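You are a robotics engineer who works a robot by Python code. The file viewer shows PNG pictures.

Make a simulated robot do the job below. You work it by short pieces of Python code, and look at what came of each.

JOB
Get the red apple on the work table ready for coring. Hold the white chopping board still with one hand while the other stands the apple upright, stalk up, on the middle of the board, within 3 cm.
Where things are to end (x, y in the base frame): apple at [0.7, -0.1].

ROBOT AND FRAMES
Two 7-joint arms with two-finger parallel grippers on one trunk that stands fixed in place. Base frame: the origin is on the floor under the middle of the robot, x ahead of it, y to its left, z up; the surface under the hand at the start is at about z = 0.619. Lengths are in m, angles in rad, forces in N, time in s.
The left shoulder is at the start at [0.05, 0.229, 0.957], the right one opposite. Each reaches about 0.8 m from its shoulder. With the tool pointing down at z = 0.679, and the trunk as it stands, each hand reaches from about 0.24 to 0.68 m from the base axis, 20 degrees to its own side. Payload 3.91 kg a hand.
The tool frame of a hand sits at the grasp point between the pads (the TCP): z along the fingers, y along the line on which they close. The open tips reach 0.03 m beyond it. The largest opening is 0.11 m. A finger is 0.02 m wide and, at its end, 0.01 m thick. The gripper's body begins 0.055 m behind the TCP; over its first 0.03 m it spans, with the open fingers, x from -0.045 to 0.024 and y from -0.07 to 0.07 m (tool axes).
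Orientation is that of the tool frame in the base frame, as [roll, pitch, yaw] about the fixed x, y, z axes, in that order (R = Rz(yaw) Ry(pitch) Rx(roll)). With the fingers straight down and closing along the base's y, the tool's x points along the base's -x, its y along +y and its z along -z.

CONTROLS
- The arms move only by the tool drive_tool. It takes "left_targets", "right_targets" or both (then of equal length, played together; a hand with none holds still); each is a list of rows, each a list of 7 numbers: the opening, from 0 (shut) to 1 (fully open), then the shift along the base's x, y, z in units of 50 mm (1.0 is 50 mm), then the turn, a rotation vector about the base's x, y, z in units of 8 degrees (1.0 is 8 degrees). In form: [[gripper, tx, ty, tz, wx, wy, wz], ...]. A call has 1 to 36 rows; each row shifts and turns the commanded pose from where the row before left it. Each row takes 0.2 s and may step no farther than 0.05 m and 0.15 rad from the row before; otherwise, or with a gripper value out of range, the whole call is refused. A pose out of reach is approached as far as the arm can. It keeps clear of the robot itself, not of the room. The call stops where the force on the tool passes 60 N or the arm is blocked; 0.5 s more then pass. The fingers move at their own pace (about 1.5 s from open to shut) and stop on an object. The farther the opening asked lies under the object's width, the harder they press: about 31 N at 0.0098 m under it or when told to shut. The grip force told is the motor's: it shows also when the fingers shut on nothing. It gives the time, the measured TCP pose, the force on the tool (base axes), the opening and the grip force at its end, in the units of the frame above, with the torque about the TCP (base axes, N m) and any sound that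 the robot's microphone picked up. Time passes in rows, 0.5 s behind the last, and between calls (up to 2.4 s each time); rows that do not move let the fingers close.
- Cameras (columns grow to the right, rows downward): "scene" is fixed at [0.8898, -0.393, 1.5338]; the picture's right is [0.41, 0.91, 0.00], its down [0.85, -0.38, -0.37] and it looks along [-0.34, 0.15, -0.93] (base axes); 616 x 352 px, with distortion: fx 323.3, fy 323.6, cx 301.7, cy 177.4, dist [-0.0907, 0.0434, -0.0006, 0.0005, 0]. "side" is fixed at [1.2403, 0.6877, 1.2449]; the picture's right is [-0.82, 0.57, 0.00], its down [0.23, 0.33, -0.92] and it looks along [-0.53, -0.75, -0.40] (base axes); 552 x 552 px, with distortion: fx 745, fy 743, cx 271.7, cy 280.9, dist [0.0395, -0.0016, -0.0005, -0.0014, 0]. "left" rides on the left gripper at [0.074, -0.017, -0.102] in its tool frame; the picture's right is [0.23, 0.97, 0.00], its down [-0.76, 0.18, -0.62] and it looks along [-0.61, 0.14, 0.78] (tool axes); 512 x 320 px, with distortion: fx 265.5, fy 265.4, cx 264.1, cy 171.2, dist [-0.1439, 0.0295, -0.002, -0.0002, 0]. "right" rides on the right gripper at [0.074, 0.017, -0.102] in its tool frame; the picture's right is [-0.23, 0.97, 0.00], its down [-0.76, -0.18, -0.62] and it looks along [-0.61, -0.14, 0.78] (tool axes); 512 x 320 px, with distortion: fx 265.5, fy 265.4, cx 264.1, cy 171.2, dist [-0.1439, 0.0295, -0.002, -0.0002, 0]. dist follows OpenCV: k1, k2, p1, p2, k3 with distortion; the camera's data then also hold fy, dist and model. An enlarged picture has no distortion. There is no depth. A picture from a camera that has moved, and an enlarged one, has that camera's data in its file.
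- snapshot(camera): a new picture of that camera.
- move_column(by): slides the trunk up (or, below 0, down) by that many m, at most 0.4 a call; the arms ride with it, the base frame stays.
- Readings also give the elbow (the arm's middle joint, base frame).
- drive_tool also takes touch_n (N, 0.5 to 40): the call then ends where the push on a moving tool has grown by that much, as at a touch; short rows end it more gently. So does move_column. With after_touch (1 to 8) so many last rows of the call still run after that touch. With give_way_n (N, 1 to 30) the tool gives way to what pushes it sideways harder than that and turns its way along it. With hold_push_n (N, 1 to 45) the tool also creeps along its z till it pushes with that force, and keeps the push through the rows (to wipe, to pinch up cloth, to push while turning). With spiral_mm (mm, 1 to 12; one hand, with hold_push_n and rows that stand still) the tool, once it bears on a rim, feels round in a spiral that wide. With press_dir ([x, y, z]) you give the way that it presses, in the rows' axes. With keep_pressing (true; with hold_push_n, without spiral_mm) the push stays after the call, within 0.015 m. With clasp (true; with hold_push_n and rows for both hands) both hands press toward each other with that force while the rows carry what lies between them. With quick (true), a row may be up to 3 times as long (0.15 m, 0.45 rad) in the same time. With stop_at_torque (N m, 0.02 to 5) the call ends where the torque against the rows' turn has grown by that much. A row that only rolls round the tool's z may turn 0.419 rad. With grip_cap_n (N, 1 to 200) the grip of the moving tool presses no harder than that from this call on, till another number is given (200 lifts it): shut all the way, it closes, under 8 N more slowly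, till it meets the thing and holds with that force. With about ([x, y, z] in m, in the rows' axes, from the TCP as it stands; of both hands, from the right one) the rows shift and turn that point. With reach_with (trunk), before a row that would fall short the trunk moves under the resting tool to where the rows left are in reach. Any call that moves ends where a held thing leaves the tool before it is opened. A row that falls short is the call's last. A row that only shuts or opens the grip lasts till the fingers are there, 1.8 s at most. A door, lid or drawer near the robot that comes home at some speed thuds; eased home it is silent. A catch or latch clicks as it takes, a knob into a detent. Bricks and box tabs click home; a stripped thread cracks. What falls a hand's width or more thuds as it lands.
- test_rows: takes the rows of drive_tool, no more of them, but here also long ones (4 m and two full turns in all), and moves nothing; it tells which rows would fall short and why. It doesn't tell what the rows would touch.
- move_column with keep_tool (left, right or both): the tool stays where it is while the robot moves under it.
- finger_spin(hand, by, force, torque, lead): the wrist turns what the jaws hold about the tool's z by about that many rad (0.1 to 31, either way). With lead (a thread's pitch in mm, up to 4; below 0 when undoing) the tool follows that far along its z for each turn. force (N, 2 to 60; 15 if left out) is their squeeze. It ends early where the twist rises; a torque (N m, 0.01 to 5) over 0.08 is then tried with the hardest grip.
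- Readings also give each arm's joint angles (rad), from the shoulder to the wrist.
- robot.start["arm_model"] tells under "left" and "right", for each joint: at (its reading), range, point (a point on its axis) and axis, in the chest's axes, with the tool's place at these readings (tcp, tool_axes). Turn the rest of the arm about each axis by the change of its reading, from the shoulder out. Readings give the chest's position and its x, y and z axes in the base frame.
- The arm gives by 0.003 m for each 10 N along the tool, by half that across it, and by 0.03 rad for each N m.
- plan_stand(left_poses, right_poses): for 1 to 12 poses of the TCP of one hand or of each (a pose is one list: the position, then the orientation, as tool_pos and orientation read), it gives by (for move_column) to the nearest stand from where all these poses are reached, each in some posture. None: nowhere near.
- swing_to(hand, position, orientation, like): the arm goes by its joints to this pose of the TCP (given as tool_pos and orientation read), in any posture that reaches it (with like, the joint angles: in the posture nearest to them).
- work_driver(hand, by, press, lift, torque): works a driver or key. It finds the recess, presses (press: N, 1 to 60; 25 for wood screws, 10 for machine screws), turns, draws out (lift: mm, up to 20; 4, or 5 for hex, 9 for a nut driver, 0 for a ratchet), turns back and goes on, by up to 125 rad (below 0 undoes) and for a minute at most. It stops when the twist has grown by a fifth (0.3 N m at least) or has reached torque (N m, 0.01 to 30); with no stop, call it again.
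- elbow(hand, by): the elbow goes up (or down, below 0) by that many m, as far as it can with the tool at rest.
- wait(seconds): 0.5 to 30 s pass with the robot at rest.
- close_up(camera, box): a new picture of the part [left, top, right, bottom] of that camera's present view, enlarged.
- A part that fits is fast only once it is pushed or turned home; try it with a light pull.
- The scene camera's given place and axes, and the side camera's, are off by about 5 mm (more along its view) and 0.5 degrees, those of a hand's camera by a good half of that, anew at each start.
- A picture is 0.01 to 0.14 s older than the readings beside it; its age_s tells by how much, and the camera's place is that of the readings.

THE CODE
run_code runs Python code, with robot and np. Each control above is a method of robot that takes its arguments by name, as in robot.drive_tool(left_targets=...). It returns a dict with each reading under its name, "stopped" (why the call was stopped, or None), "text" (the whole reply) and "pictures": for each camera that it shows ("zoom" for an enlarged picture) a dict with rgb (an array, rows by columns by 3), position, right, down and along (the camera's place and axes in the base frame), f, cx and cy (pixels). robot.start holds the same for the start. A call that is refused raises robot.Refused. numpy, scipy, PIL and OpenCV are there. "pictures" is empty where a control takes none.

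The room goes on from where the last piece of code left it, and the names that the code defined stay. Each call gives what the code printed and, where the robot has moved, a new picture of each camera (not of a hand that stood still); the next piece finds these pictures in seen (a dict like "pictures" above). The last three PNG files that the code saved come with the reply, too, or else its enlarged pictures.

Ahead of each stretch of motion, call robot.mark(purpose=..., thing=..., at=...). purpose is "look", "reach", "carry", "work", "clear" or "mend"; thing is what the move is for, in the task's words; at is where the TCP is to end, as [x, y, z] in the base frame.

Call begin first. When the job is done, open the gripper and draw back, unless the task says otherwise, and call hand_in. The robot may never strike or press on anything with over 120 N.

Request:
begin()

```text
The code runs in /workdir/runs/start0.
time: 0.0
left_tool_pos: [0.479, 0.0397, 0.9085]
left_orientation: [-3.141, 0.001, -3.141]
left_wrist_force: [-1.4, -0.2, 0.0]
left_ft_torque: [0.01, -0.02, 0.0]
left_finger_gap: 0.1099
left_gripper_force: 0.1
left_joint angles: [1.726, 0.279, -1.332, 1.414, -1.461, 1.871, -1.972]
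left_elbow: [0.3486, 0.2956, 1.01]
right_tool_pos: [0.3349, -0.3449, 0.8353]
right_orientation: [-3.141, -0.002, 3.141]
right_wrist_force: [0.5, 0.6, -0.2]
right_ft_torque: [-0.01, 0.01, 0.0]
right_finger_gap: 0.1101
right_gripper_force: 0.1
right_joint angles: [0.73, 1.276, -0.37, 2.192, 1.611, -2.007, 0.787]
right_elbow: [0.1274, -0.5214, 0.8943]
trunk travel left (down, up): [-0.177, 0.326]
chest position: [-0.0002, -0.0005, 0.9562]
chest axes: [[1.0, 0.0, 0.0], [0.0, 1.0, 0.0], [0.0, 0.0, 1.0]]
at 0 s; pictures: scene, right, left, side
```

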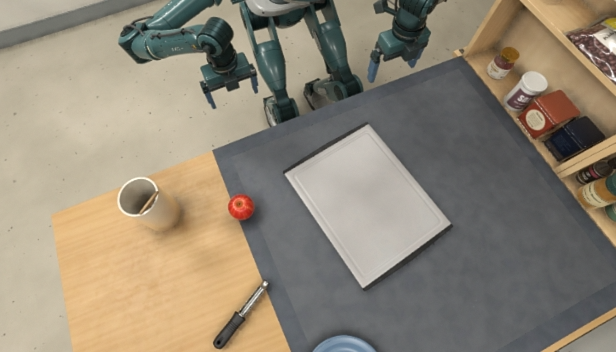

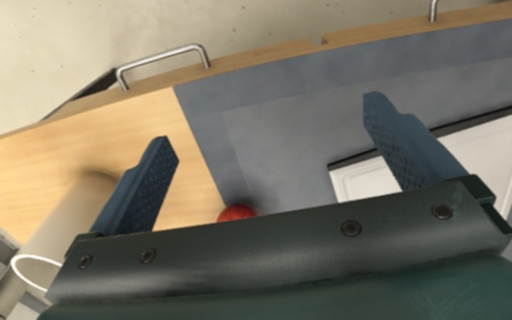

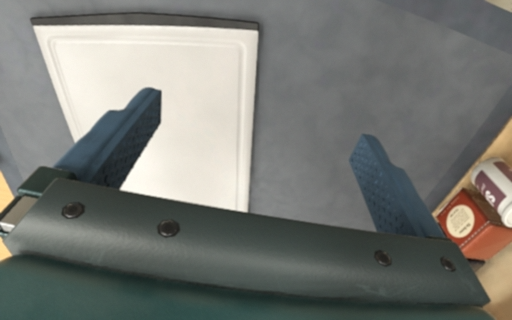

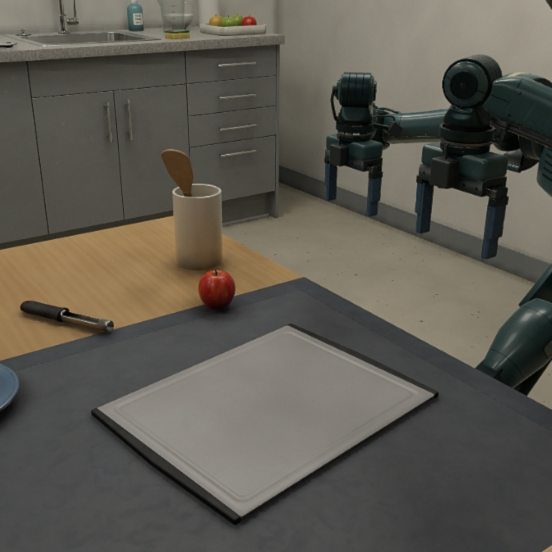

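```python
from PIL import Image
import cv2
print(robot.start.keys())
for k,v in robot.start['pictures'].items():
    print(k,{a:b for a,b in v.items() if a!='rgb'})
print(robot.start['arm_model'])
a=robot.close_up(camera='scene',box=[212,178,272,238])
b=robot.close_up(camera='side',box=[172,245,262,335])
za=a['pictures']['zoom'];zb=b['pictures']['zoom']
for v in (za,zb): print({a:b for a,b in v.items() if a!='rgb'},v['rgb'].shape)
```

```text
dict_keys(['stopped', 'text', 'time', 'left_tool_pos', 'left_orientation', 'left_wrist_force', 'left_ft_torque', 'left_finger_gap', 'left_gripper_force', 'left_joint angles', 'left_elbow', 'right_tool_pos', 'right_orientation', 'right_wrist_force', 'right_ft_torque', 'right_finger_gap', 'right_gripper_force', 'right_joint angles', 'right_elbow', 'trunk travel left (down, up)', 'chest position', 'chest axes', 'pictures', 'arm_model'])
scene {'position': array([ 0.8898, -0.393 ,  1.5338]), 'right': array([0.4111, 0.9116, 0.    ]), 'down': array([ 0.8466, -0.3818, -0.3709]), 'along': array([-0.3381,  0.1525, -0.9287]), 'f': 323.3, 'cx': 301.7, 'cy': 177.4, 'fy': 323.6, 'dist': array([-0.0907,  0.0434, -0.0006,  0.0005,  0.    ]), 'model': 'radial', 'age_s': 0.028}
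right {'position': array([ 0.2605, -0.329 ,  0.937 ]), 'right': array([ 2.276e-01,  9.737e-01, -2.000e-04]), 'down': array([ 0.7618, -0.178 ,  0.6229]), 'along': array([ 0.6064, -0.1419, -0.7823]), 'f': 265.5, 'cx': 264.1, 'cy': 171.2, 'fy': 265.4, 'dist': array([-0.1439,  0.0295, -0.002 , -0.0002,  0.    ]), 'model': 'radial', 'age_s': 0.032}
left {'position': array([0.405 , 0.0228, 1.0123]), 'right': array([-2.265e-01,  9.740e-01,  9.000e-04]), 'down': array([0.7622, 0.1767, 0.6228]), 'along': array([ 0.6065,  0.1418, -0.7824]), 'f': 265.5, 'cx': 264.1, 'cy': 171.2, 'fy': 265.4, 'dist': array([-0.1439,  0.0295, -0.002 , -0.0002,  0.    ]), 'model': 'radial', 'age_s': 0.013}
side {'position': array([1.2403, 0.6877, 1.2449]), 'right': array([-0.8183,  0.5748,  0.    ]), 'down': array([ 0.2295,  0.3267, -0.9169]), 'along': array([-0.527 , -0.7502, -0.3992]), 'f': 745.0, 'cx': 271.7, 'cy': 280.9, 'fy': 743.0, 'dist': array([ 0.0395, -0.0016, -0.0005, -0.0014,  0.    ]), 'model': 'radial', 'age_s': 0.033}
{'left': {'at': [1.72683, 0.27908, -1.33169, 1.41389, -1.46102, 1.87082, -1.97187], 'range': [[-1.15192, 2.96706], [-0.40143, 2.56563], [-2.56563, 2.56563], [0.03491, 2.51327], [-2.86234, 2.86234], [-2.00713, 2.00713], [-3.00197, 3.00197]], 'point': [[0.05, 0.1646, 0.0], [0.05, 0.229, 0.0], [0.1383, 0.2546, 0.0139], [0.3489, 0.2957, 0.0518], [0.4028, 0.2196, 0.0823], [0.4789, 0.0402, 0.1426], [0.4789, 0.0402, 0.0876]], 'axis': [[0.0, -1.0, 0.0], [-0.1554, 0.0, 0.9878], [-0.9496, -0.2754, -0.1494], [0.2154, -0.2276, -0.9496], [-0.3731, 0.8795, -0.2955], [0.9206, 0.3905, -0.0002], [0.0002, 0.0, 1.0]], 'slides': [False, False, False, False, False, False, False], 'tcp': [0.4789, 0.0402, -0.0474], 'tool_axes': [[-1.0, -0.0001, 0.0002], [-0.0001, 1.0, 0.0], [-0.0002, 0.0, -1.0]]},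 'right': {'at': [0.73025, 1.27566, -0.36931, 2.19248, 1.61024, -2.00748, 0.78749], 'range': [[-1.15192, 2.96706], [-0.40143, 2.56563], [-2.56563, 2.56563], [0.03491, 2.51327], [-2.86234, 2.86234], [-2.00713, 2.00713], [-3.00197, 3.00197]], 'point': [[0.05, -0.1646, 0.0], [0.05, -0.229, 0.0], [0.068, -0.318, -0.0202], [0.1287, -0.5235, -0.0599], [0.2039, -0.4761, -0.0186], [0.3343, -0.3451, 0.0676], [0.3343, -0.3451, 0.0126]], 'axis': [[0.0, -1.0, 0.0], [-0.745, 0.0, -0.667], [0.194, -0.9567, -0.2167], [-0.3262, -0.2713, 0.9055], [0.6391, 0.6425, 0.4227], [0.7089, -0.7054, 0.0004], [0.0001, -0.0005, -1.0]], 'slides': [False, False, False, False, False, False, False], 'tcp': [0.3343, -0.3452, -0.1224], 'tool_axes': [[-1.0, -0.0004, -0.0001], [-0.0004, 1.0, -0.0005], [0.0001, -0.0005, -1.0]]}}
{'position': array([ 0.8898, -0.393 ,  1.5338]), 'right': array([0.4111, 0.9116, 0.    ]), 'down': array([ 0.8466, -0.3818, -0.3709]), 'along': array([-0.3381,  0.1525, -0.9287]), 'f': 1881.7, 'cx': 658.3, 'cy': -3.6, 'age_s': 0.028} (353, 616, 3)
{'position': array([1.2403, 0.6877, 1.2449]), 'right': array([-0.8183,  0.5748,  0.    ]), 'down': array([ 0.2295,  0.3267, -0.9169]), 'along': array([-0.527 , -0.7502, -0.3992]), 'f': 4556.2, 'cx': 610.1, 'cy': 220.0, 'age_s': 0.033} (552, 552, 3)
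at 0 s; pictures: 002_zoom.png, 003_zoom.png
```

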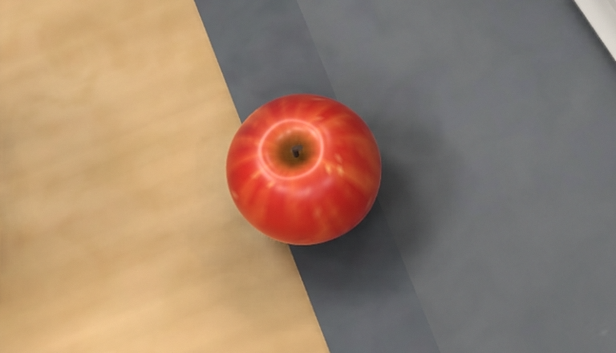

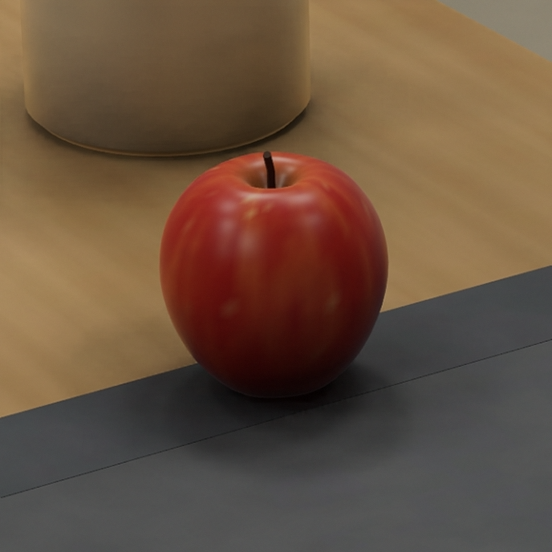

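```python
def ray(p,u,v):
    K=np.array([[p['f'],0,p['cx']],[0,p.get('fy',p['f']),p['cy']],[0,0,1.]])
    if 'dist' in p:
        x,y=cv2.undistortPointsIter(np.array([[[u,v]]],float),K,np.array(p['dist'],float),None,None,(3,100,1e-9))[0,0]
    else: x,y=(u-p['cx'])/K[0,0],(v-p['cy'])/K[1,1]
    d=x*np.array(p['right'])+y*np.array(p['down'])+np.array(p['along'])
    return np.array(p['position']),d/np.linalg.norm(d)
def onz(p,u,v,z):
    o,d=ray(p,u,v); return o+d*(z-o[2])/d[2]
def tri(*rs):
    A=np.zeros((3,3));b=np.zeros(3)
    for o,d in rs:
        M=np.eye(3)-np.outer(d,d);A+=M;b+=M@o
    x=np.linalg.solve(A,b)
    return x,[float(np.linalg.norm(np.cross(x-o,d))) for o,d in rs]
def proj(p,X):
    X=np.atleast_2d(X)-p['position']
    c=np.stack([X@p['right'],X@p['down'],X@p['along']],1)
    K=np.array([[p['f'],0,p['cx']],[0,p.get('fy',p['f']),p['cy']],[0,0,1.]])
    return cv2.projectPoints(c,np.zeros(3),np.zeros(3),K,np.array(p.get('dist',np.zeros(5)),float))[0][:,0]
np.set_printoptions(precision=4,suppress=True)
ap,e=tri(ray(za,304,169.5),ray(zb,274,272));print('apple',ap,e)
print('dia',155/za['f']*(ap-za['position'])@za['along'],228/zb['f']*(ap-zb['position'])@zb['along'])
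print('stalk tip',tri(ray(za,295,151),ray(zb,267,153)))
P=robot.start['pictures']
sc=[(283.5,172.5),(368,122.5),(452.5,225.5),(363.5,290.5)]
sd=[(290,324),(438.5,394),(238,521),(92,411)]
for s,t in zip(sc,sd):
    print(tri(ray(P['scene'],*s),ray(P['side'],*t)),onz(P['scene'],*s,0.63),onz(P['side'],*t,0.63))
c=robot.close_up(camera='scene',box=[270,112,465,300])['pictures']['zoom']
d=robot.close_up(camera='side',box=[80,250,450,552])['pictures']['zoom']
e=robot.close_up(camera='side',box=[340,340,450,450])['pictures']['zoom']
```

```text
apple [ 0.5797 -0.4412  0.6583] [0.0031403990690864894, 0.0031403990690865246]
dia 0.0750022024369956 0.0715200427930472
stalk tip (array([ 0.5832, -0.4392,  0.6999]), [0.004196094005593501, 0.004196094005593389])
(array([ 0.5195, -0.2866,  0.6297]), [0.003929327528428283, 0.003929327528428322]) [ 0.5235 -0.2883  0.63  ] [ 0.5148 -0.287   0.63  ]
(array([0.471 , 0.0331, 0.6283]), [0.002594525418065551, 0.002594525418065464]) [0.4744 0.0306 0.63  ] [0.4695 0.0345 0.63  ]
(array([0.8743, 0.093 , 0.6298]), [0.002775521329133622, 0.0027755213291336188]) [0.8769 0.0916 0.63  ] [0.8716 0.0936 0.63  ]
(array([ 0.9231, -0.2271,  0.63  ]), [0.002339614918253063, 0.0023396149182532628]) [ 0.9253 -0.2278  0.63  ] [ 0.9209 -0.2264  0.63  ]
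at 0 s; pictures: 004_zoom.png, 005_zoom.png, 006_zoom.png
```

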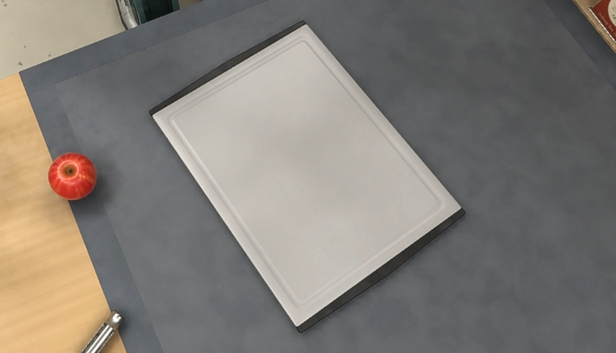

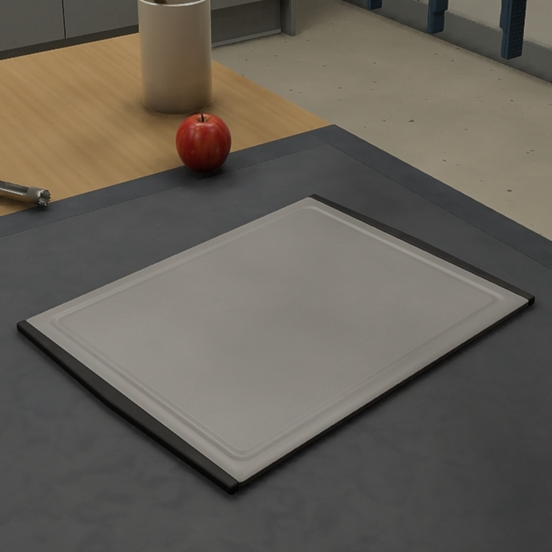

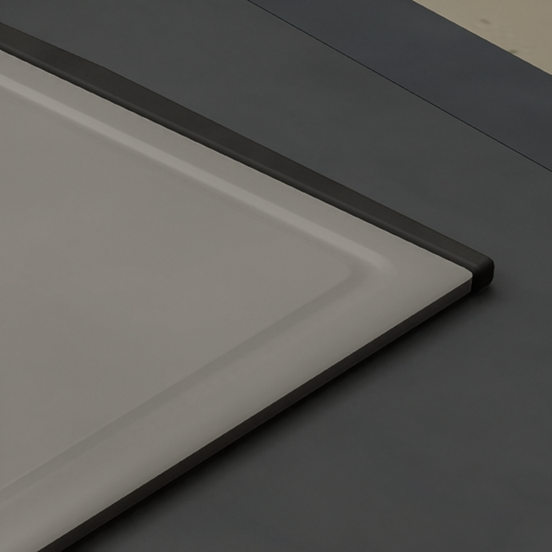

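```python
from scipy.spatial.transform import Rotation as Ro
print('cup rim',tri(ray(P['scene'],138,196),ray(P['side'],197,191)))
R0=Ro.from_matrix(np.diag([-1.,1,-1]))
def ori(tilt,yaw): return Ro.from_euler('z',yaw,degrees=True)*Ro.from_euler('y',-tilt,degrees=True)*R0
def pose(p,R): return list(map(float,p))+list(map(float,R.as_euler('xyz')))
print(ori(35,0).as_matrix())
def cur(r,h): return np.array(r[h+'_tool_pos']),Ro.from_euler('xyz',r[h+'_orientation'])
def ease(n):
    t=np.arange(n+1)/n; return (1-np.cos(np.pi*t))/2
def rows_from(ps,Rs,gs):
    out=[]
    for i in range(1,len(ps)):
        out.append([float(gs[i])]+list(map(float,(ps[i]-ps[i-1])/0.05))+list(map(float,(Rs[i]*Rs[i-1].inv()).as_rotvec()/np.radians(8))))
    return out
def bez(pts,s):
    pts=[np.array(p,float) for p in pts]
    while len(pts)>1: pts=[(1-s)*a+s*b for a,b in zip(pts[:-1],pts[1:])]
    return pts[0]
def path(pts,Ra,Rb,g,n):
    s=ease(n); w=(Rb*Ra.inv()).as_rotvec()
    return rows_from([bez(pts,x) for x in s],[Ro.from_rotvec(w*x)*Ra for x in s],[g]*(n+1))
A=np.array([0.580,-0.441,0.661]);B=np.array([0.698,-0.098,0.671])
pr,Rr=cur(robot.start,'right');pl,Rl=cur(robot.start,'left')
for tilt in (30,35,40):
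    Rg=ori(tilt,0);Rp=ori(tilt,20)
    pre=A-0.10*Rg.as_matrix()[:,2]
    ps=[pr,pre,A,A+[0,0,0.07],B+[0,0,0.06],B,B-0.1*Rp.as_matrix()[:,2]];Rs=[Rr,Rg,Rg,Rg,Rp,Rp,Rp]
    print(tilt,robot.plan_stand(right_poses=[pose(p,R) for p,R in zip(ps[1:],Rs[1:])])['text'])
    print(robot.test_rows(right_targets=rows_from(ps,Rs,[1]*7))['text'])
H=np.array([0.55,0.0,0.659])
for tilt,yaw in ((0,-60),(15,-50),(15,-60),(0,-80)):
    Rh=ori(tilt,yaw)
    print(tilt,yaw,robot.test_rows(left_targets=rows_from([pl,H+[0,0,0.02],H],[Rl,Rh,Rh],[0]*3))['text'])
```

```text
cup rim (array([ 0.4912, -0.6616,  0.7848]), [0.003640013996158927, 0.0036400139961586765])
[[-0.8192  0.      0.5736]
 [ 0.      1.      0.    ]
 [-0.5736  0.     -0.8192]]
30 by: -0.1
every row is in reach
35 by: -0.1
every row is in reach
40 by: -0.1
every row is in reach
0 -60 left hand would fall short: row 1, 2 (row 1: joint 7 at its end (1 is at the shoulder); short by 0.041 m and 0.192 rad; another posture of the arm reaches the last pose; with reach_with the robot looks for a place from which the rows are in reach)
15 -50 every row is in reach
15 -60 left hand would fall short: row 1, 2 (row 1: joint 7 at its end (1 is at the shoulder); short by 0.028 m and 0.122 rad; another posture of the arm reaches the last pose; with reach_with the robot looks for a place from which the rows are in reach)
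0 -80 left hand would fall short: row 1, 2 (row 1: joint 7 at its end (1 is at the shoulder); short by 0.084 m and 0.489 rad; another posture of the arm reaches the last pose; with reach_with the robot looks for a place from which the rows are in reach)
at 0 s; pictures: scene, side
```

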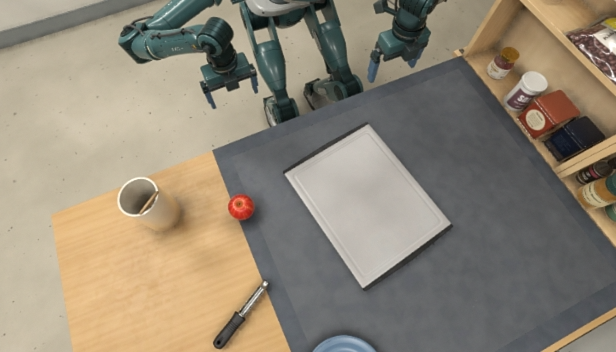

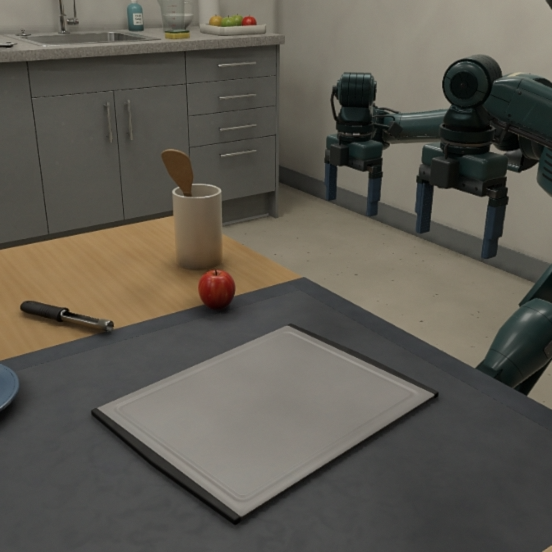

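```python
S=np.array([0.05,-0.229,0.957])
for tilt,yg,yp in ((35,0,20),(40,0,15),(45,0,15),(40,-10,15)):
    Rg=ori(tilt,yg);Rp=ori(tilt,yp)
    pre=A-0.10*Rg.as_matrix()[:,2]
    ps=[pre,A,A+[0,0,0.07],B+[0,0,0.06],B,B-0.1*Rp.as_matrix()[:,2]];Rs=[Rg,Rg,Rg,Rp,Rp,Rp]
    print(tilt,yg,yp,[(robot.plan_stand(right_poses=[pose(p,R)])['text'],round(float(np.linalg.norm(p-0.19*R.as_matrix()[:,2]-S)),3)) for p,R in zip(ps,Rs)])
SL=S*[1,-1,1]
for Hh in ([0.55,0,0.659],[0.53,0,0.659]):
  for tilt,yaw in ((15,-45),(20,-45),(20,-40),(25,-45),(25,-50)):
    Rh=ori(tilt,yaw);Hh=np.array(Hh)
    print(Hh,tilt,yaw,robot.plan_stand(left_poses=[pose(Hh,Rh)])['text'],np.linalg.norm(Hh-0.19*Rh.as_matrix()[:,2]-SL),robot.test_rows(left_targets=rows_from([pl,Hh+[0,0,0.02],Hh-[0,0,0.01]],[Rl,Rh,Rh],[0]*3))['text'])
# board corners in the hand cameras of the start
print(onz(P['left'],259,24,0.629),onz(P['left'],31,18,0.629),onz(P['right'],327,164,0.629))
```

```text
35 0 20 [('by: 0.0', 0.425), ('by: 0.0', 0.492), ('by: 0.0', 0.477), ('by: 0.0', 0.558), ('by: -0.1', 0.569), ('by: 0.0', 0.5)]
40 0 15 [('by: 0.0', 0.41), ('by: 0.0', 0.484), ('by: 0.0', 0.467), ('by: -0.1', 0.545), ('by: -0.1', 0.557), ('by: 0.0', 0.479)]
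45 0 15 [('by: 0.0', 0.398), ('by: 0.0', 0.477), ('by: 0.0', 0.458), ('by: -0.1', 0.535), ('by: -0.1', 0.548), ('by: 0.0', 0.464)]
40 -10 15 [('by: 0.0', 0.397), ('by: 0.0', 0.476), ('by: 0.0', 0.459), ('by: -0.1', 0.545), ('by: -0.1', 0.557), ('by: 0.0', 0.479)]
[0.55  0.    0.659] 15 -45 by: -0.1 0.5169771568965531 every row is in reach
[0.55  0.    0.659] 20 -45 by: -0.1 0.5039229816881362 every row is in reach
[0.55  0.    0.659] 20 -40 by: -0.1 0.5020186071733057 every row is in reach
[0.55  0.    0.659] 25 -45 by: 0.0 0.49186491168099394 every row is in reach
[0.55  0.    0.659] 25 -50 by: -0.1 0.4949022655053428 every row is in reach
[0.53  0.    0.659] 15 -45 by: -0.1 0.49905538498970653 every row is in reach
[0.53  0.    0.659] 20 -45 by: 0.0 0.4859798264018644 every row is in reach
[0.53  0.    0.659] 20 -40 by: 0.0 0.4841630943576442 every row is in reach
[0.53  0.    0.659] 25 -45 by: 0.0 0.4739221948350814 every row is in reach
[0.53  0.    0.659] 25 -50 by: 0.0 0.4768572335066383 every row is in reach
[0.462  0.0295 0.629 ] [ 0.509  -0.2893  0.629 ] [ 0.5071 -0.2922  0.629 ]
at 0 s; pictures: scene, side
```

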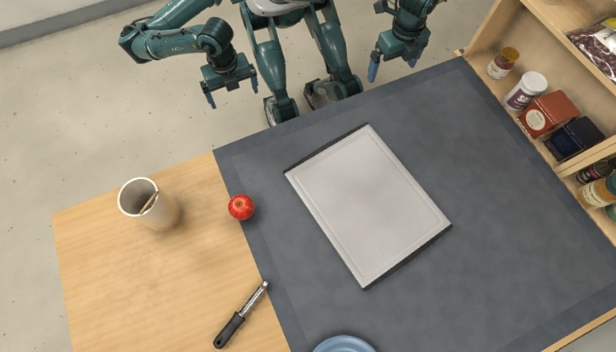

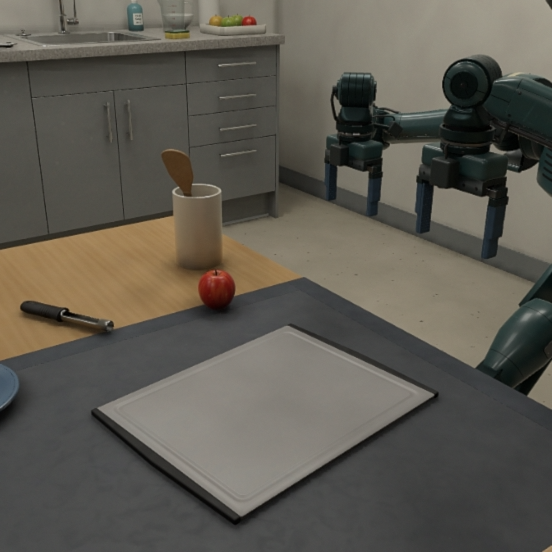

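```python
Rh=ori(20,-40);H=np.array([0.535,-0.004,0.661])
rows=path([pl,H+[0,0,0.12],H+[0,0,0.010]],Rl,Rh,0,11)
t=robot.test_rows(left_targets=rows)['text'];print(t)
assert 'every row' in t
robot.mark(purpose='reach',thing='white chopping board',at=list(map(float,H+[0,0,0.010])))
r=robot.drive_tool(left_targets=rows);print(r['text'])
if r['stopped'] is None:
    robot.mark(purpose='work',thing='white chopping board',at=list(map(float,H)))
    r=robot.drive_tool(left_targets=[[0,0,0,0,0,0,0]]*8,hold_push_n=10,press_dir=[0,0,-1],keep_pressing=True);print(r['text'])
```

```text
every row is in reach
time: 2.6
left_tool_pos: [0.5352, -0.0035, 0.6719]
left_orientation: [3.139, 0.35, 2.444]
left_wrist_force: [0.0, 0.1, -0.2]
left_ft_torque: [0.0, -0.02, -0.03]
left_finger_gap: 0.0
left_gripper_force: 24.1
left_joint angles: [1.367, 0.297, -1.627, 1.433, -1.92, 1.121, -2.635]
left_elbow: [0.3473, 0.3017, 0.8949]
right_tool_pos: [0.3349, -0.3448, 0.8353]
right_orientation: [-3.141, -0.002, 3.141]
right_wrist_force: [-1.0, 1.1, -1.2]
right_ft_torque: [-0.03, 0.01, 0.0]
right_finger_gap: 0.1101
right_gripper_force: 0.0
right_joint angles: [0.73, 1.276, -0.37, 2.192, 1.609, -2.007, 0.787]
right_elbow: [0.1271, -0.5259, 0.9005]
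left joints allow a turn about the tool's z of: [0.349, -6.109]
trunk travel left (down, up): [-0.177, 0.326]
chest position: [-0.0002, -0.0005, 0.9564]
chest axes: [[1.0, 0.0, 0.0], [0.0, 1.0, -0.0001], [0.0, 0.0001, 1.0]]
time: 4.3
left_tool_pos: [0.5357, -0.003, 0.6605]
left_orientation: [3.139, 0.352, 2.444]
left_wrist_force: [-2.6, 2.0, 9.7]
left_mean force: [-1.44, 1.63, 6.31]
left_still pressing with: 10
left_ft_torque: [0.03, 0.05, 0.03]
left_finger_gap: 0.0
left_gripper_force: 23.9
left_joint angles: [1.349, 0.295, -1.635, 1.417, -1.934, 1.1, -2.639]
left_elbow: [0.3456, 0.3012, 0.8873]
right_tool_pos: [0.3344, -0.3448, 0.8354]
right_orientation: [-3.141, -0.002, 3.141]
right_wrist_force: [-0.4, 0.2, 0.1]
right_mean force: [-0.24, 0.0, 0.06]
right_ft_torque: [0.0, 0.03, -0.03]
right_finger_gap: 0.1101
right_gripper_force: 0.0
right_joint angles: [0.73, 1.276, -0.37, 2.192, 1.609, -2.007, 0.787]
right_elbow: [0.1296, -0.523, 0.8954]
left joints allow a turn about the tool's z of: [0.349, -6.109]
trunk travel left (down, up): [-0.177, 0.326]
chest position: [-0.0009, 0.0003, 0.9568]
chest axes: [[1.0, 0.0, 0.0009], [0.0, 1.0, -0.0001], [-0.0009, 0.0001, 1.0]]
at 4 s; pictures: scene, left, side
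```

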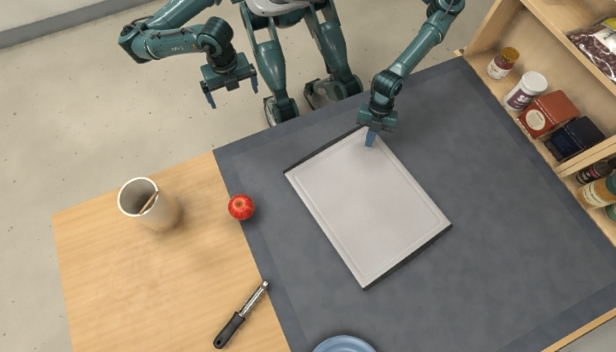

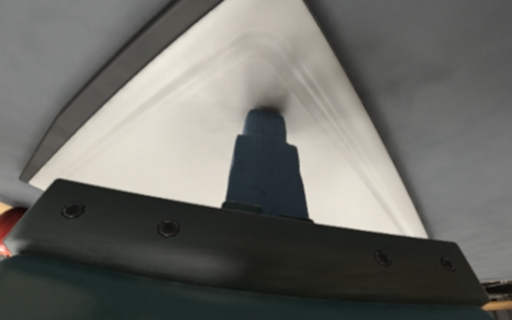

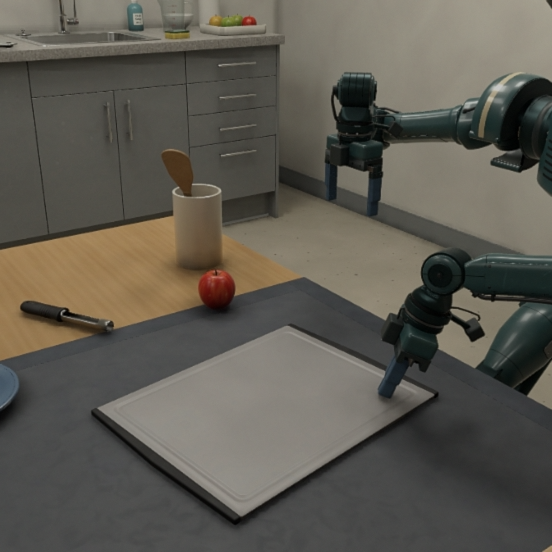

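```python
pr,Rr=cur(r,'right')
A=np.array([0.575,-0.443,0.661]);Rg=ori(36,0);zg=Rg.as_matrix()[:,2]
pre=A-0.095*zg
rows=path([pr,A-0.19*zg,pre],Rr,Rg,1,10)
t=robot.test_rows(right_targets=rows)['text'];print(t)
assert 'every row' in t
robot.mark(purpose='reach',thing='red apple',at=list(map(float,pre)))
r=robot.drive_tool(right_targets=rows);print(r['text'])
```

```text
every row is in reach
time: 6.7
left_tool_pos: [0.5357, -0.003, 0.6605]
left_orientation: [3.139, 0.352, 2.444]
left_wrist_force: [-2.1, 2.1, 9.0]
left_still pressing with: 10
left_ft_torque: [0.07, 0.06, -0.01]
left_finger_gap: 0.0
left_gripper_force: 24.8
left_joint angles: [1.349, 0.293, -1.637, 1.417, -1.934, 1.098, -2.639]
left_elbow: [0.3463, 0.2977, 0.8912]
right_tool_pos: [0.5194, -0.4414, 0.7381]
right_orientation: [-3.138, 0.631, -3.136]
right_wrist_force: [-0.1, -0.3, -1.2]
right_ft_torque: [0.0, 0.03, 0.02]
right_finger_gap: 0.1101
right_gripper_force: 0.0
right_joint angles: [0.51, 1.244, -0.499, 1.749, 1.079, -1.059, 0.368]
right_elbow: [0.1188, -0.5196, 0.8713]
right joints allow a turn about the tool's z of: [4.887, -3.316]
trunk travel left (down, up): [-0.177, 0.326]
chest position: [-0.0014, 0.0009, 0.9568]
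chest axes: [[1.0, 0.0, 0.0009], [0.0, 1.0, -0.0001], [-0.0009, 0.0001, 1.0]]
at 7 s; pictures: scene, right, side
```

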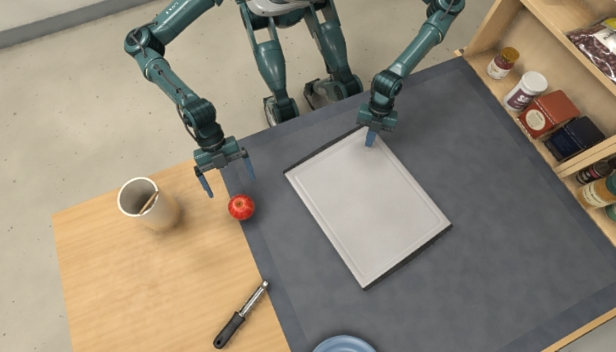

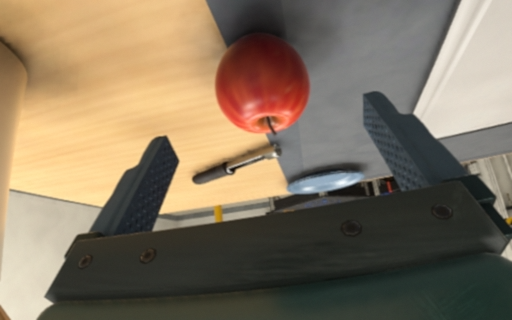

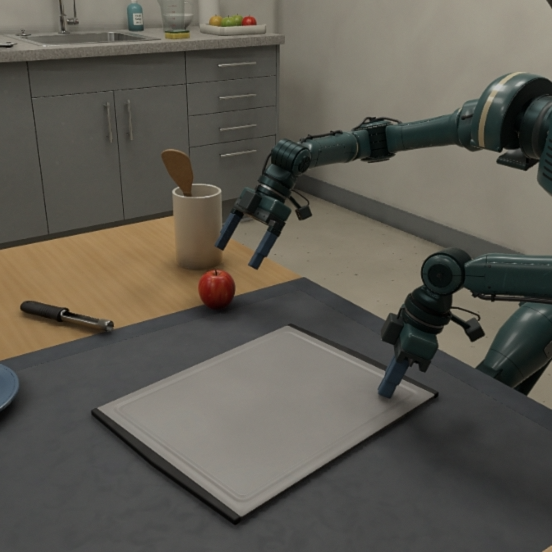

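```python
zr=robot.close_up(camera='right',box=[140,10,400,172])['pictures']['zoom']
zs=robot.close_up(camera='scene',box=[180,150,280,230])['pictures']['zoom']
zd=robot.close_up(camera='side',box=[180,205,295,320])['pictures']['zoom']
pr,Rr=cur(r,'right')
tips=np.array([pr+Rr.apply([sx*0.01,sy*0.055,0.03]) for sy in(-1,1) for sx in(-1,1)])
for n,z in (('r',zr),('s',zs),('d',zd)):
    im=np.ascontiguousarray(z['rgb']).copy();im=cv2.resize(im,None,fx=2,fy=2,interpolation=cv2.INTER_CUBIC)
    for u,v in proj(z,tips): cv2.circle(im,(int(2*u+.5),int(2*v+.5)),3,(0,255,0),-1)
    for u,v in proj(z,A): cv2.circle(im,(int(2*u+.5),int(2*v+.5)),3,(0,255,255),-1)
    Image.fromarray(im).save(f'o_{n}.png')
    print(proj(z,tips)*2)
```

```text
[[189.4483 603.145 ]
 [137.0734 504.4271]
 [849.7554 474.3518]
 [850.4814 352.8435]]
[[473.42   404.2889]
 [466.3167 371.3827]
 [810.9526 265.2205]
 [797.7664 235.5129]]
[[333.2467 411.6845]
 [401.7291 448.7444]
 [628.906  579.4745]
 [698.6069 617.1196]]
at 7 s; pictures: o_r.png, o_s.png, o_d.png
```

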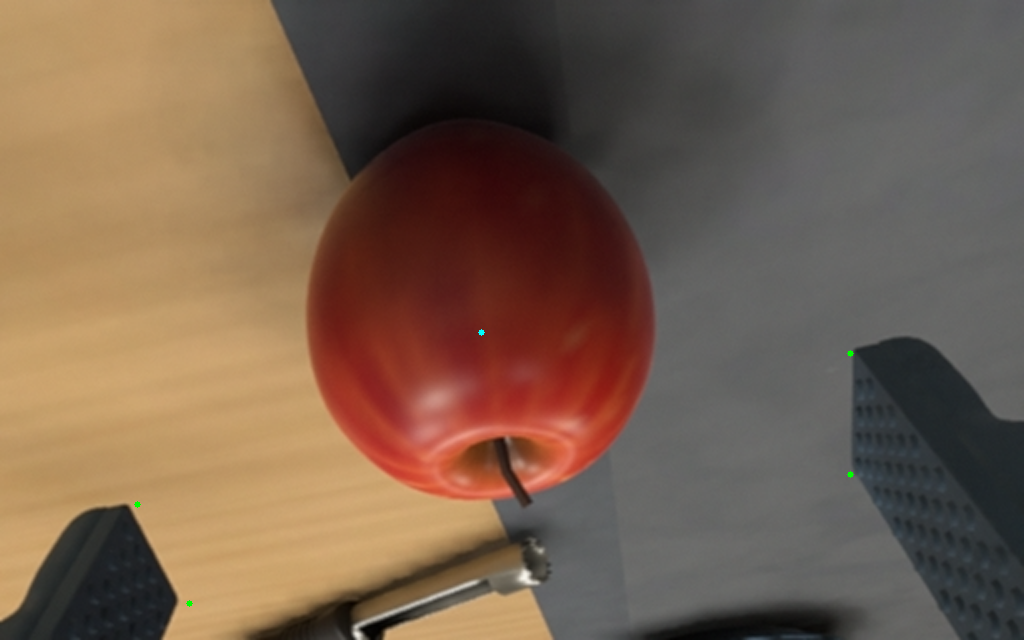

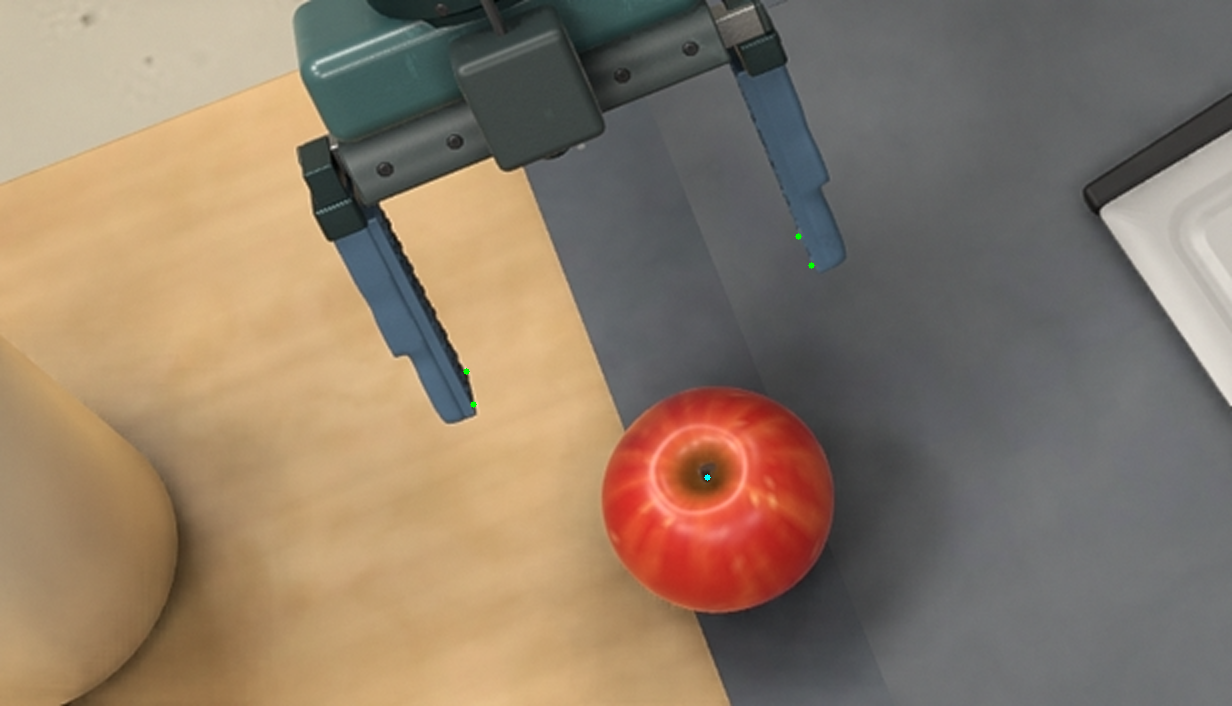

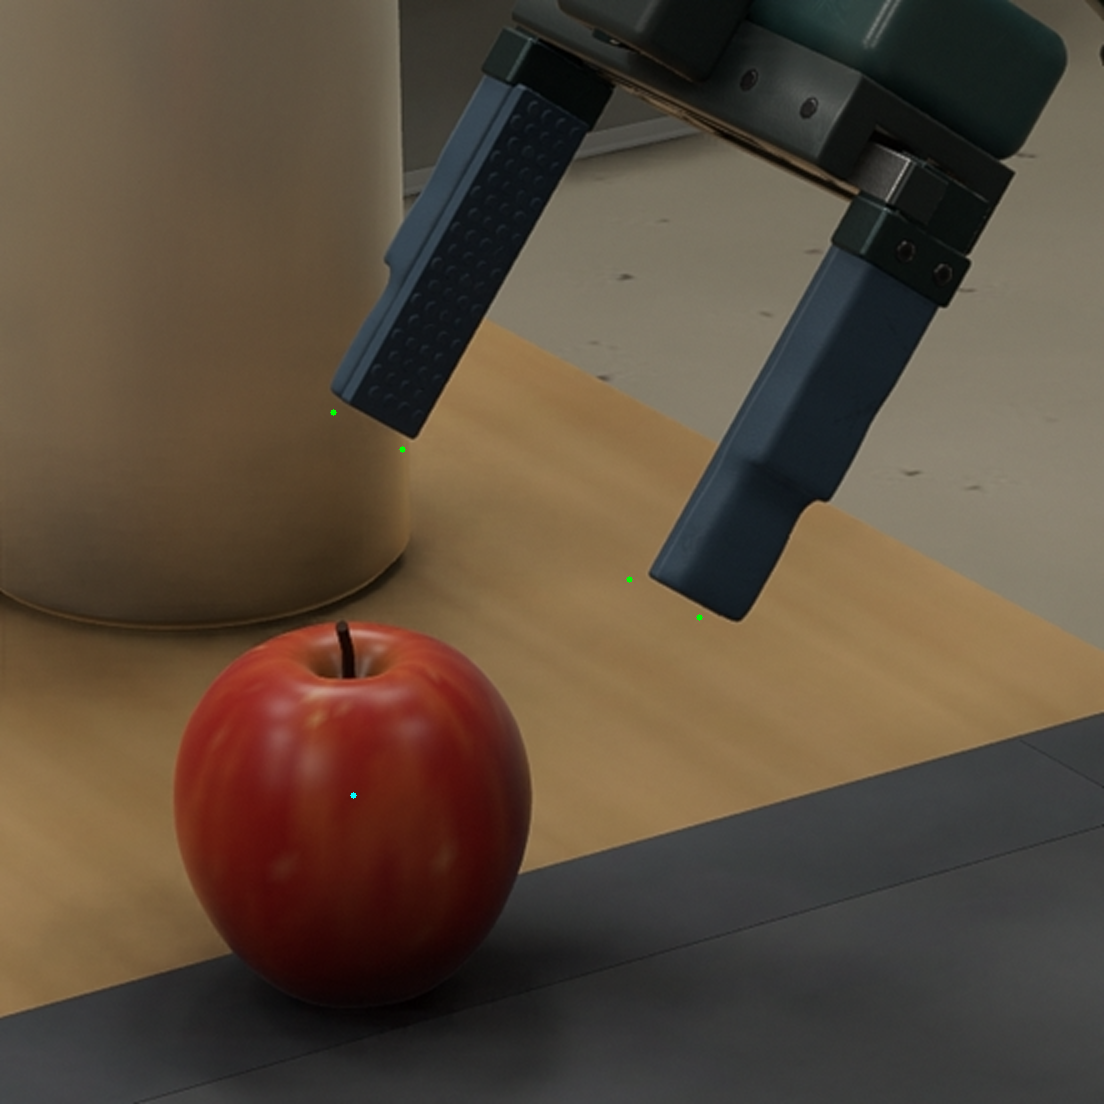

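```python
rs=[ray(zd,339/2,812/2),ray(zs,715/2,491/2),ray(zr,485/2,322/2)]
print(tri(*rs),tri(rs[0],rs[1]),tri(rs[0],rs[2]),tri(rs[1],rs[2]))
print('stalk',tri(ray(zd,(342-14)/2,(625+12)/2),ray(zs,(705-3)/2,(469-8)/2),ray(zr,531/2,505/2)))
X,_=tri(*rs);print(348/2/zr['f']*(X-zr['position'])@zr['along'])
```

```text
(array([ 0.5786, -0.4424,  0.6573]), [0.0009608917606468196, 0.0006016896398373121, 0.0008502323001098166]) (array([ 0.5793, -0.4421,  0.6585]), [0.00038726894389265015, 0.00038726894389272615]) (array([ 0.578 , -0.4425,  0.6575]), [0.0007940607931596905, 0.0007940607931597714]) (array([ 0.5789, -0.4423,  0.6562]), [0.00011221038018766111, 0.00011221038018779269])
stalk (array([ 0.5824, -0.4394,  0.6983]), [0.0006798861337397914, 0.0011012399648523536, 0.0006528313596320161])
0.07461291558698337
at 7 s; pictures: none, as the robot has not moved
```

```python
A=np.array([0.5786,-0.4424,0.6585])
rows=path([pr,A],Rr,Rg,1,7)
robot.mark(purpose='reach',thing='red apple',at=list(map(float,A)))
r=robot.drive_tool(right_targets=rows);print(r['stopped'],r['right_tool_pos'],r['right_orientation'],r['right_wrist_force'])
if r['stopped'] is None and np.linalg.norm(np.array(r['right_tool_pos'])-A)<0.004:
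    r=robot.drive_tool(right_targets=[[0,0,0,0,0,0,0]],grip_cap_n=18);print(r['text'])
```

```text
None [0.578, -0.4433, 0.6591] [-3.139, 0.632, 3.139] [-0.4, -0.3, 0.2]
time: 11.0
left_tool_pos: [0.5357, -0.003, 0.6605]
left_orientation: [3.139, 0.352, 2.444]
left_wrist_force: [-2.4, 1.6, 8.5]
left_mean force: [-2.14, 2.09, 9.48]
left_still pressing with: 10
left_ft_torque: [0.08, 0.05, -0.01]
left_finger_gap: 0.0
left_gripper_force: 24.3
left_joint angles: [1.349, 0.293, -1.637, 1.417, -1.934, 1.098, -2.639]
left_elbow: [0.3463, 0.2977, 0.8912]
right_tool_pos: [0.5784, -0.4443, 0.6579]
right_orientation: [-3.141, 0.63, 3.138]
right_wrist_force: [1.0, -0.7, 1.0]
right_mean force: [-0.07, -0.08, 0.23]
right_ft_torque: [0.02, 0.02, 0.0]
right_finger_gap: 0.0707
right_gripper_force: 15.9
right_joint angles: [0.604, 0.972, -0.59, 1.405, 0.953, -0.969, 0.215]
right_elbow: [0.1693, -0.4804, 0.8157]
right joints allow a turn about the tool's z of: [4.887, -3.316]
trunk travel left (down, up): [-0.177, 0.326]
chest position: [-0.0014, 0.0009, 0.9568]
chest axes: [[1.0, 0.0, 0.001], [0.0, 1.0, -0.0002], [-0.001, 0.0002, 1.0]]
at 11 s; pictures: scene, right, side
```

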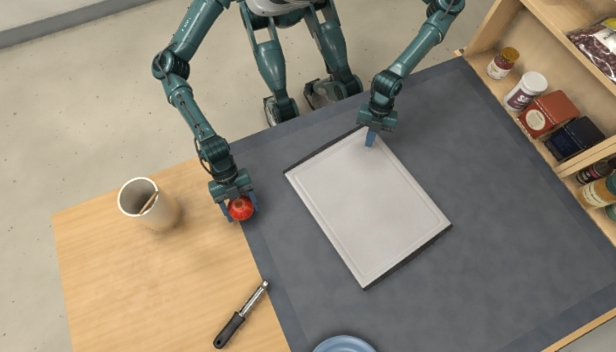

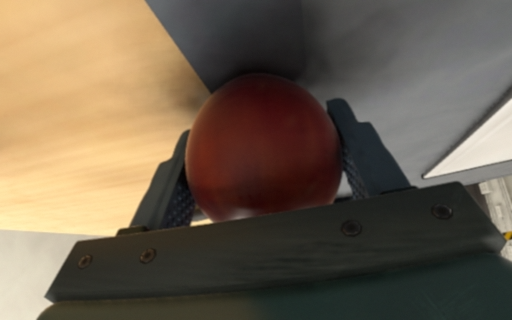

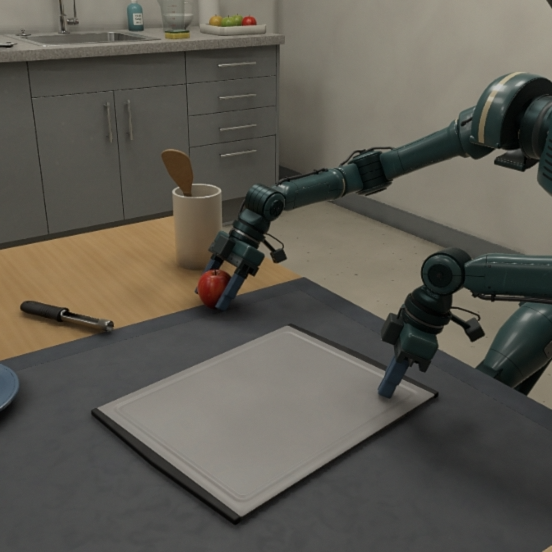

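```python
pr,Rr=cur(r,'right');grasp_img=seen['right']['rgb'].copy()
B=np.array([0.697,-0.099,0.668]);Rp=Ro.from_euler('z',18,degrees=True)*Rr
up=B+[0,0,0.014]
rows=path([pr,pr+[0,0,0.11],up+[0,0,0.08],up],Rr,Rp,0,19)
print(max(np.linalg.norm(x[1:4]) for x in rows))
t=robot.test_rows(right_targets=rows+[[0,0,0,-0.45,0,0,0]])['text'];print(t)
assert 'every row' in t
robot.mark(purpose='carry',thing='red apple',at=list(map(float,B)))
r=robot.drive_tool(right_targets=rows);print(r['text'])
u,v=proj(P['side'],up)[0]
z1=robot.close_up(camera='side',box=[int(u-60),int(v-65),int(u+60),int(v+55)])['pictures']['zoom']
```

```text
0.9027201880831658
every row is in reach
time: 13.6
left_tool_pos: [0.5357, -0.003, 0.6605]
left_orientation: [3.141, 0.352, 2.444]
left_wrist_force: [-2.7, 2.1, 8.0]
left_still pressing with: 10
left_ft_torque: [0.05, 0.09, 0.01]
left_finger_gap: 0.0
left_gripper_force: 24.6
left_joint angles: [1.349, 0.295, -1.635, 1.417, -1.934, 1.1, -2.639]
left_elbow: [0.3468, 0.2995, 0.8882]
right_tool_pos: [0.6402, -0.27, 0.7409]
right_orientation: [-3.141, 0.629, -2.984]
right_wrist_force: [0.1, -0.2, -0.8]
right_ft_torque: [0.01, 0.05, 0.01]
right_finger_gap: 0.0414
right_gripper_force: 0.4
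right_joint angles: [0.941, 0.651, -0.738, 1.421, 0.81, -1.26, 0.321]
right_elbow: [0.2611, -0.4045, 0.8177]
right joints allow a turn about the tool's z of: [3.665, -3.491]
trunk travel left (down, up): [-0.177, 0.326]
chest position: [-0.0002, 0.0007, 0.9576]
chest axes: [[1.0, 0.0, 0.0009], [0.0, 1.0, -0.0002], [-0.0009, 0.0002, 1.0]]
stopped in row 10 (right hand): the held thing left the tool; the commanded pose is now the measured one
at 14 s; pictures: scene, right, side, 078_zoom.png
```

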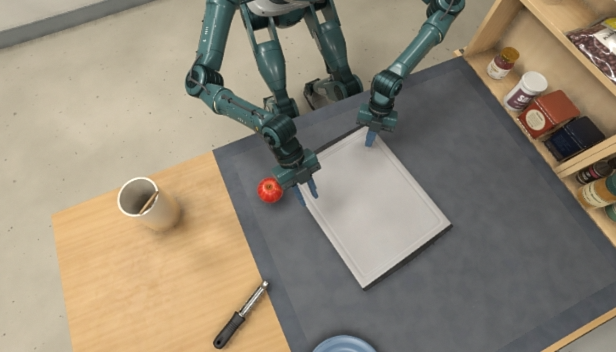

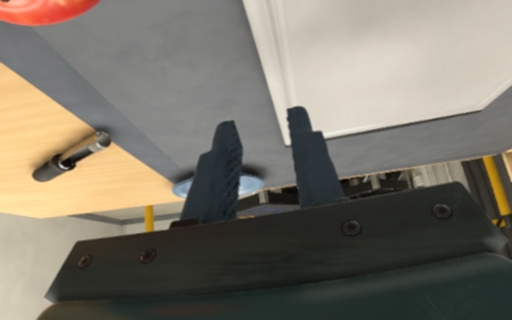

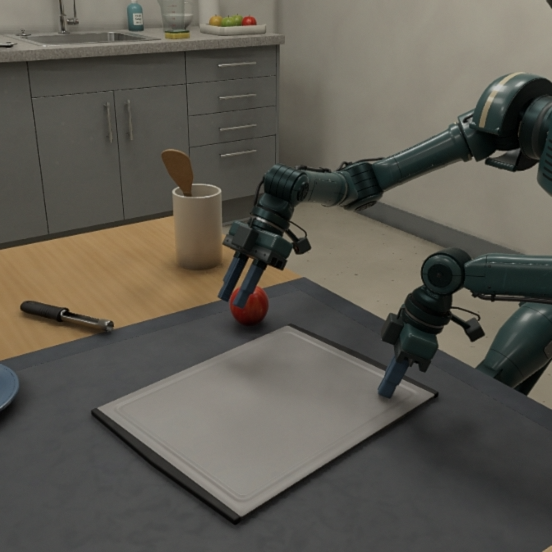

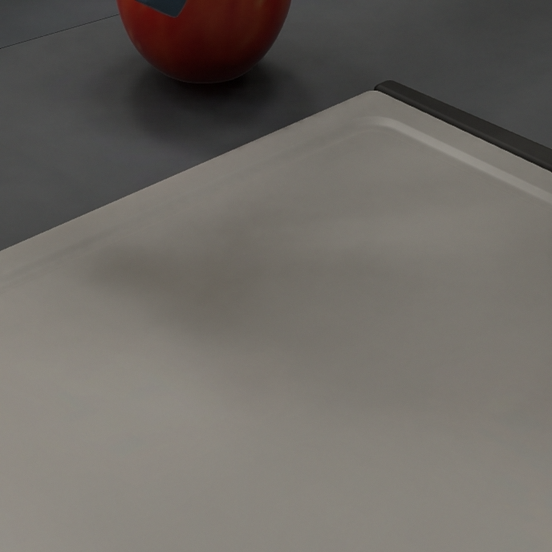

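```python
s1=robot.close_up(camera='scene',box=[240,160,300,220]);zs=s1['pictures']['zoom']
zd=robot.close_up(camera='side',box=[203,258,295,350])['pictures']['zoom']
s2=robot.close_up(camera='scene',box=[240,160,300,220]);zs2=s2['pictures']['zoom']
print(s1['text'],s2['text'])
def redc(im):
    im=im.astype(int);m=(im[...,0]>1.6*im[...,1])&(im[...,0]>1.8*im[...,2])&(im[...,0]>30)
    cs,_=cv2.findContours(m.astype(np.uint8),cv2.RETR_EXTERNAL,cv2.CHAIN_APPROX_NONE)
    c=max(cs,key=cv2.contourArea);return cv2.fitEllipse(cv2.convexHull(c))
print(redc(zs['rgb']),redc(zs2['rgb']),redc(zd['rgb']))
for n,z in (('s',zs2),('d',zd)):
    Image.fromarray(cv2.resize(z['rgb'],None,fx=2,fy=2,interpolation=cv2.INTER_CUBIC)).save(f'm_{n}.png')
Image.fromarray((255*(cv2.resize(grasp_img,None,fx=2.5,fy=2.5,interpolation=cv2.INTER_CUBIC)/255.)**0.6).astype(np.uint8)).save('m_g.png')
```

```text
5.85 times; it has an f, cx and cy of its own 5.85 times; it has an f, cx and cy of its own
((307.9209899902344, 176.75448608398438), (146.55471801757812, 149.7887725830078), 124.60203552246094) ((307.9831237792969, 176.77716064453125), (146.6624298095703, 149.84054565429688), 124.00086975097656) ((276.6423645019531, 278.5412292480469), (229.47567749023438, 243.0403289794922), 23.476810455322266)
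at 15 s; pictures: m_s.png, m_d.png, m_g.png
```

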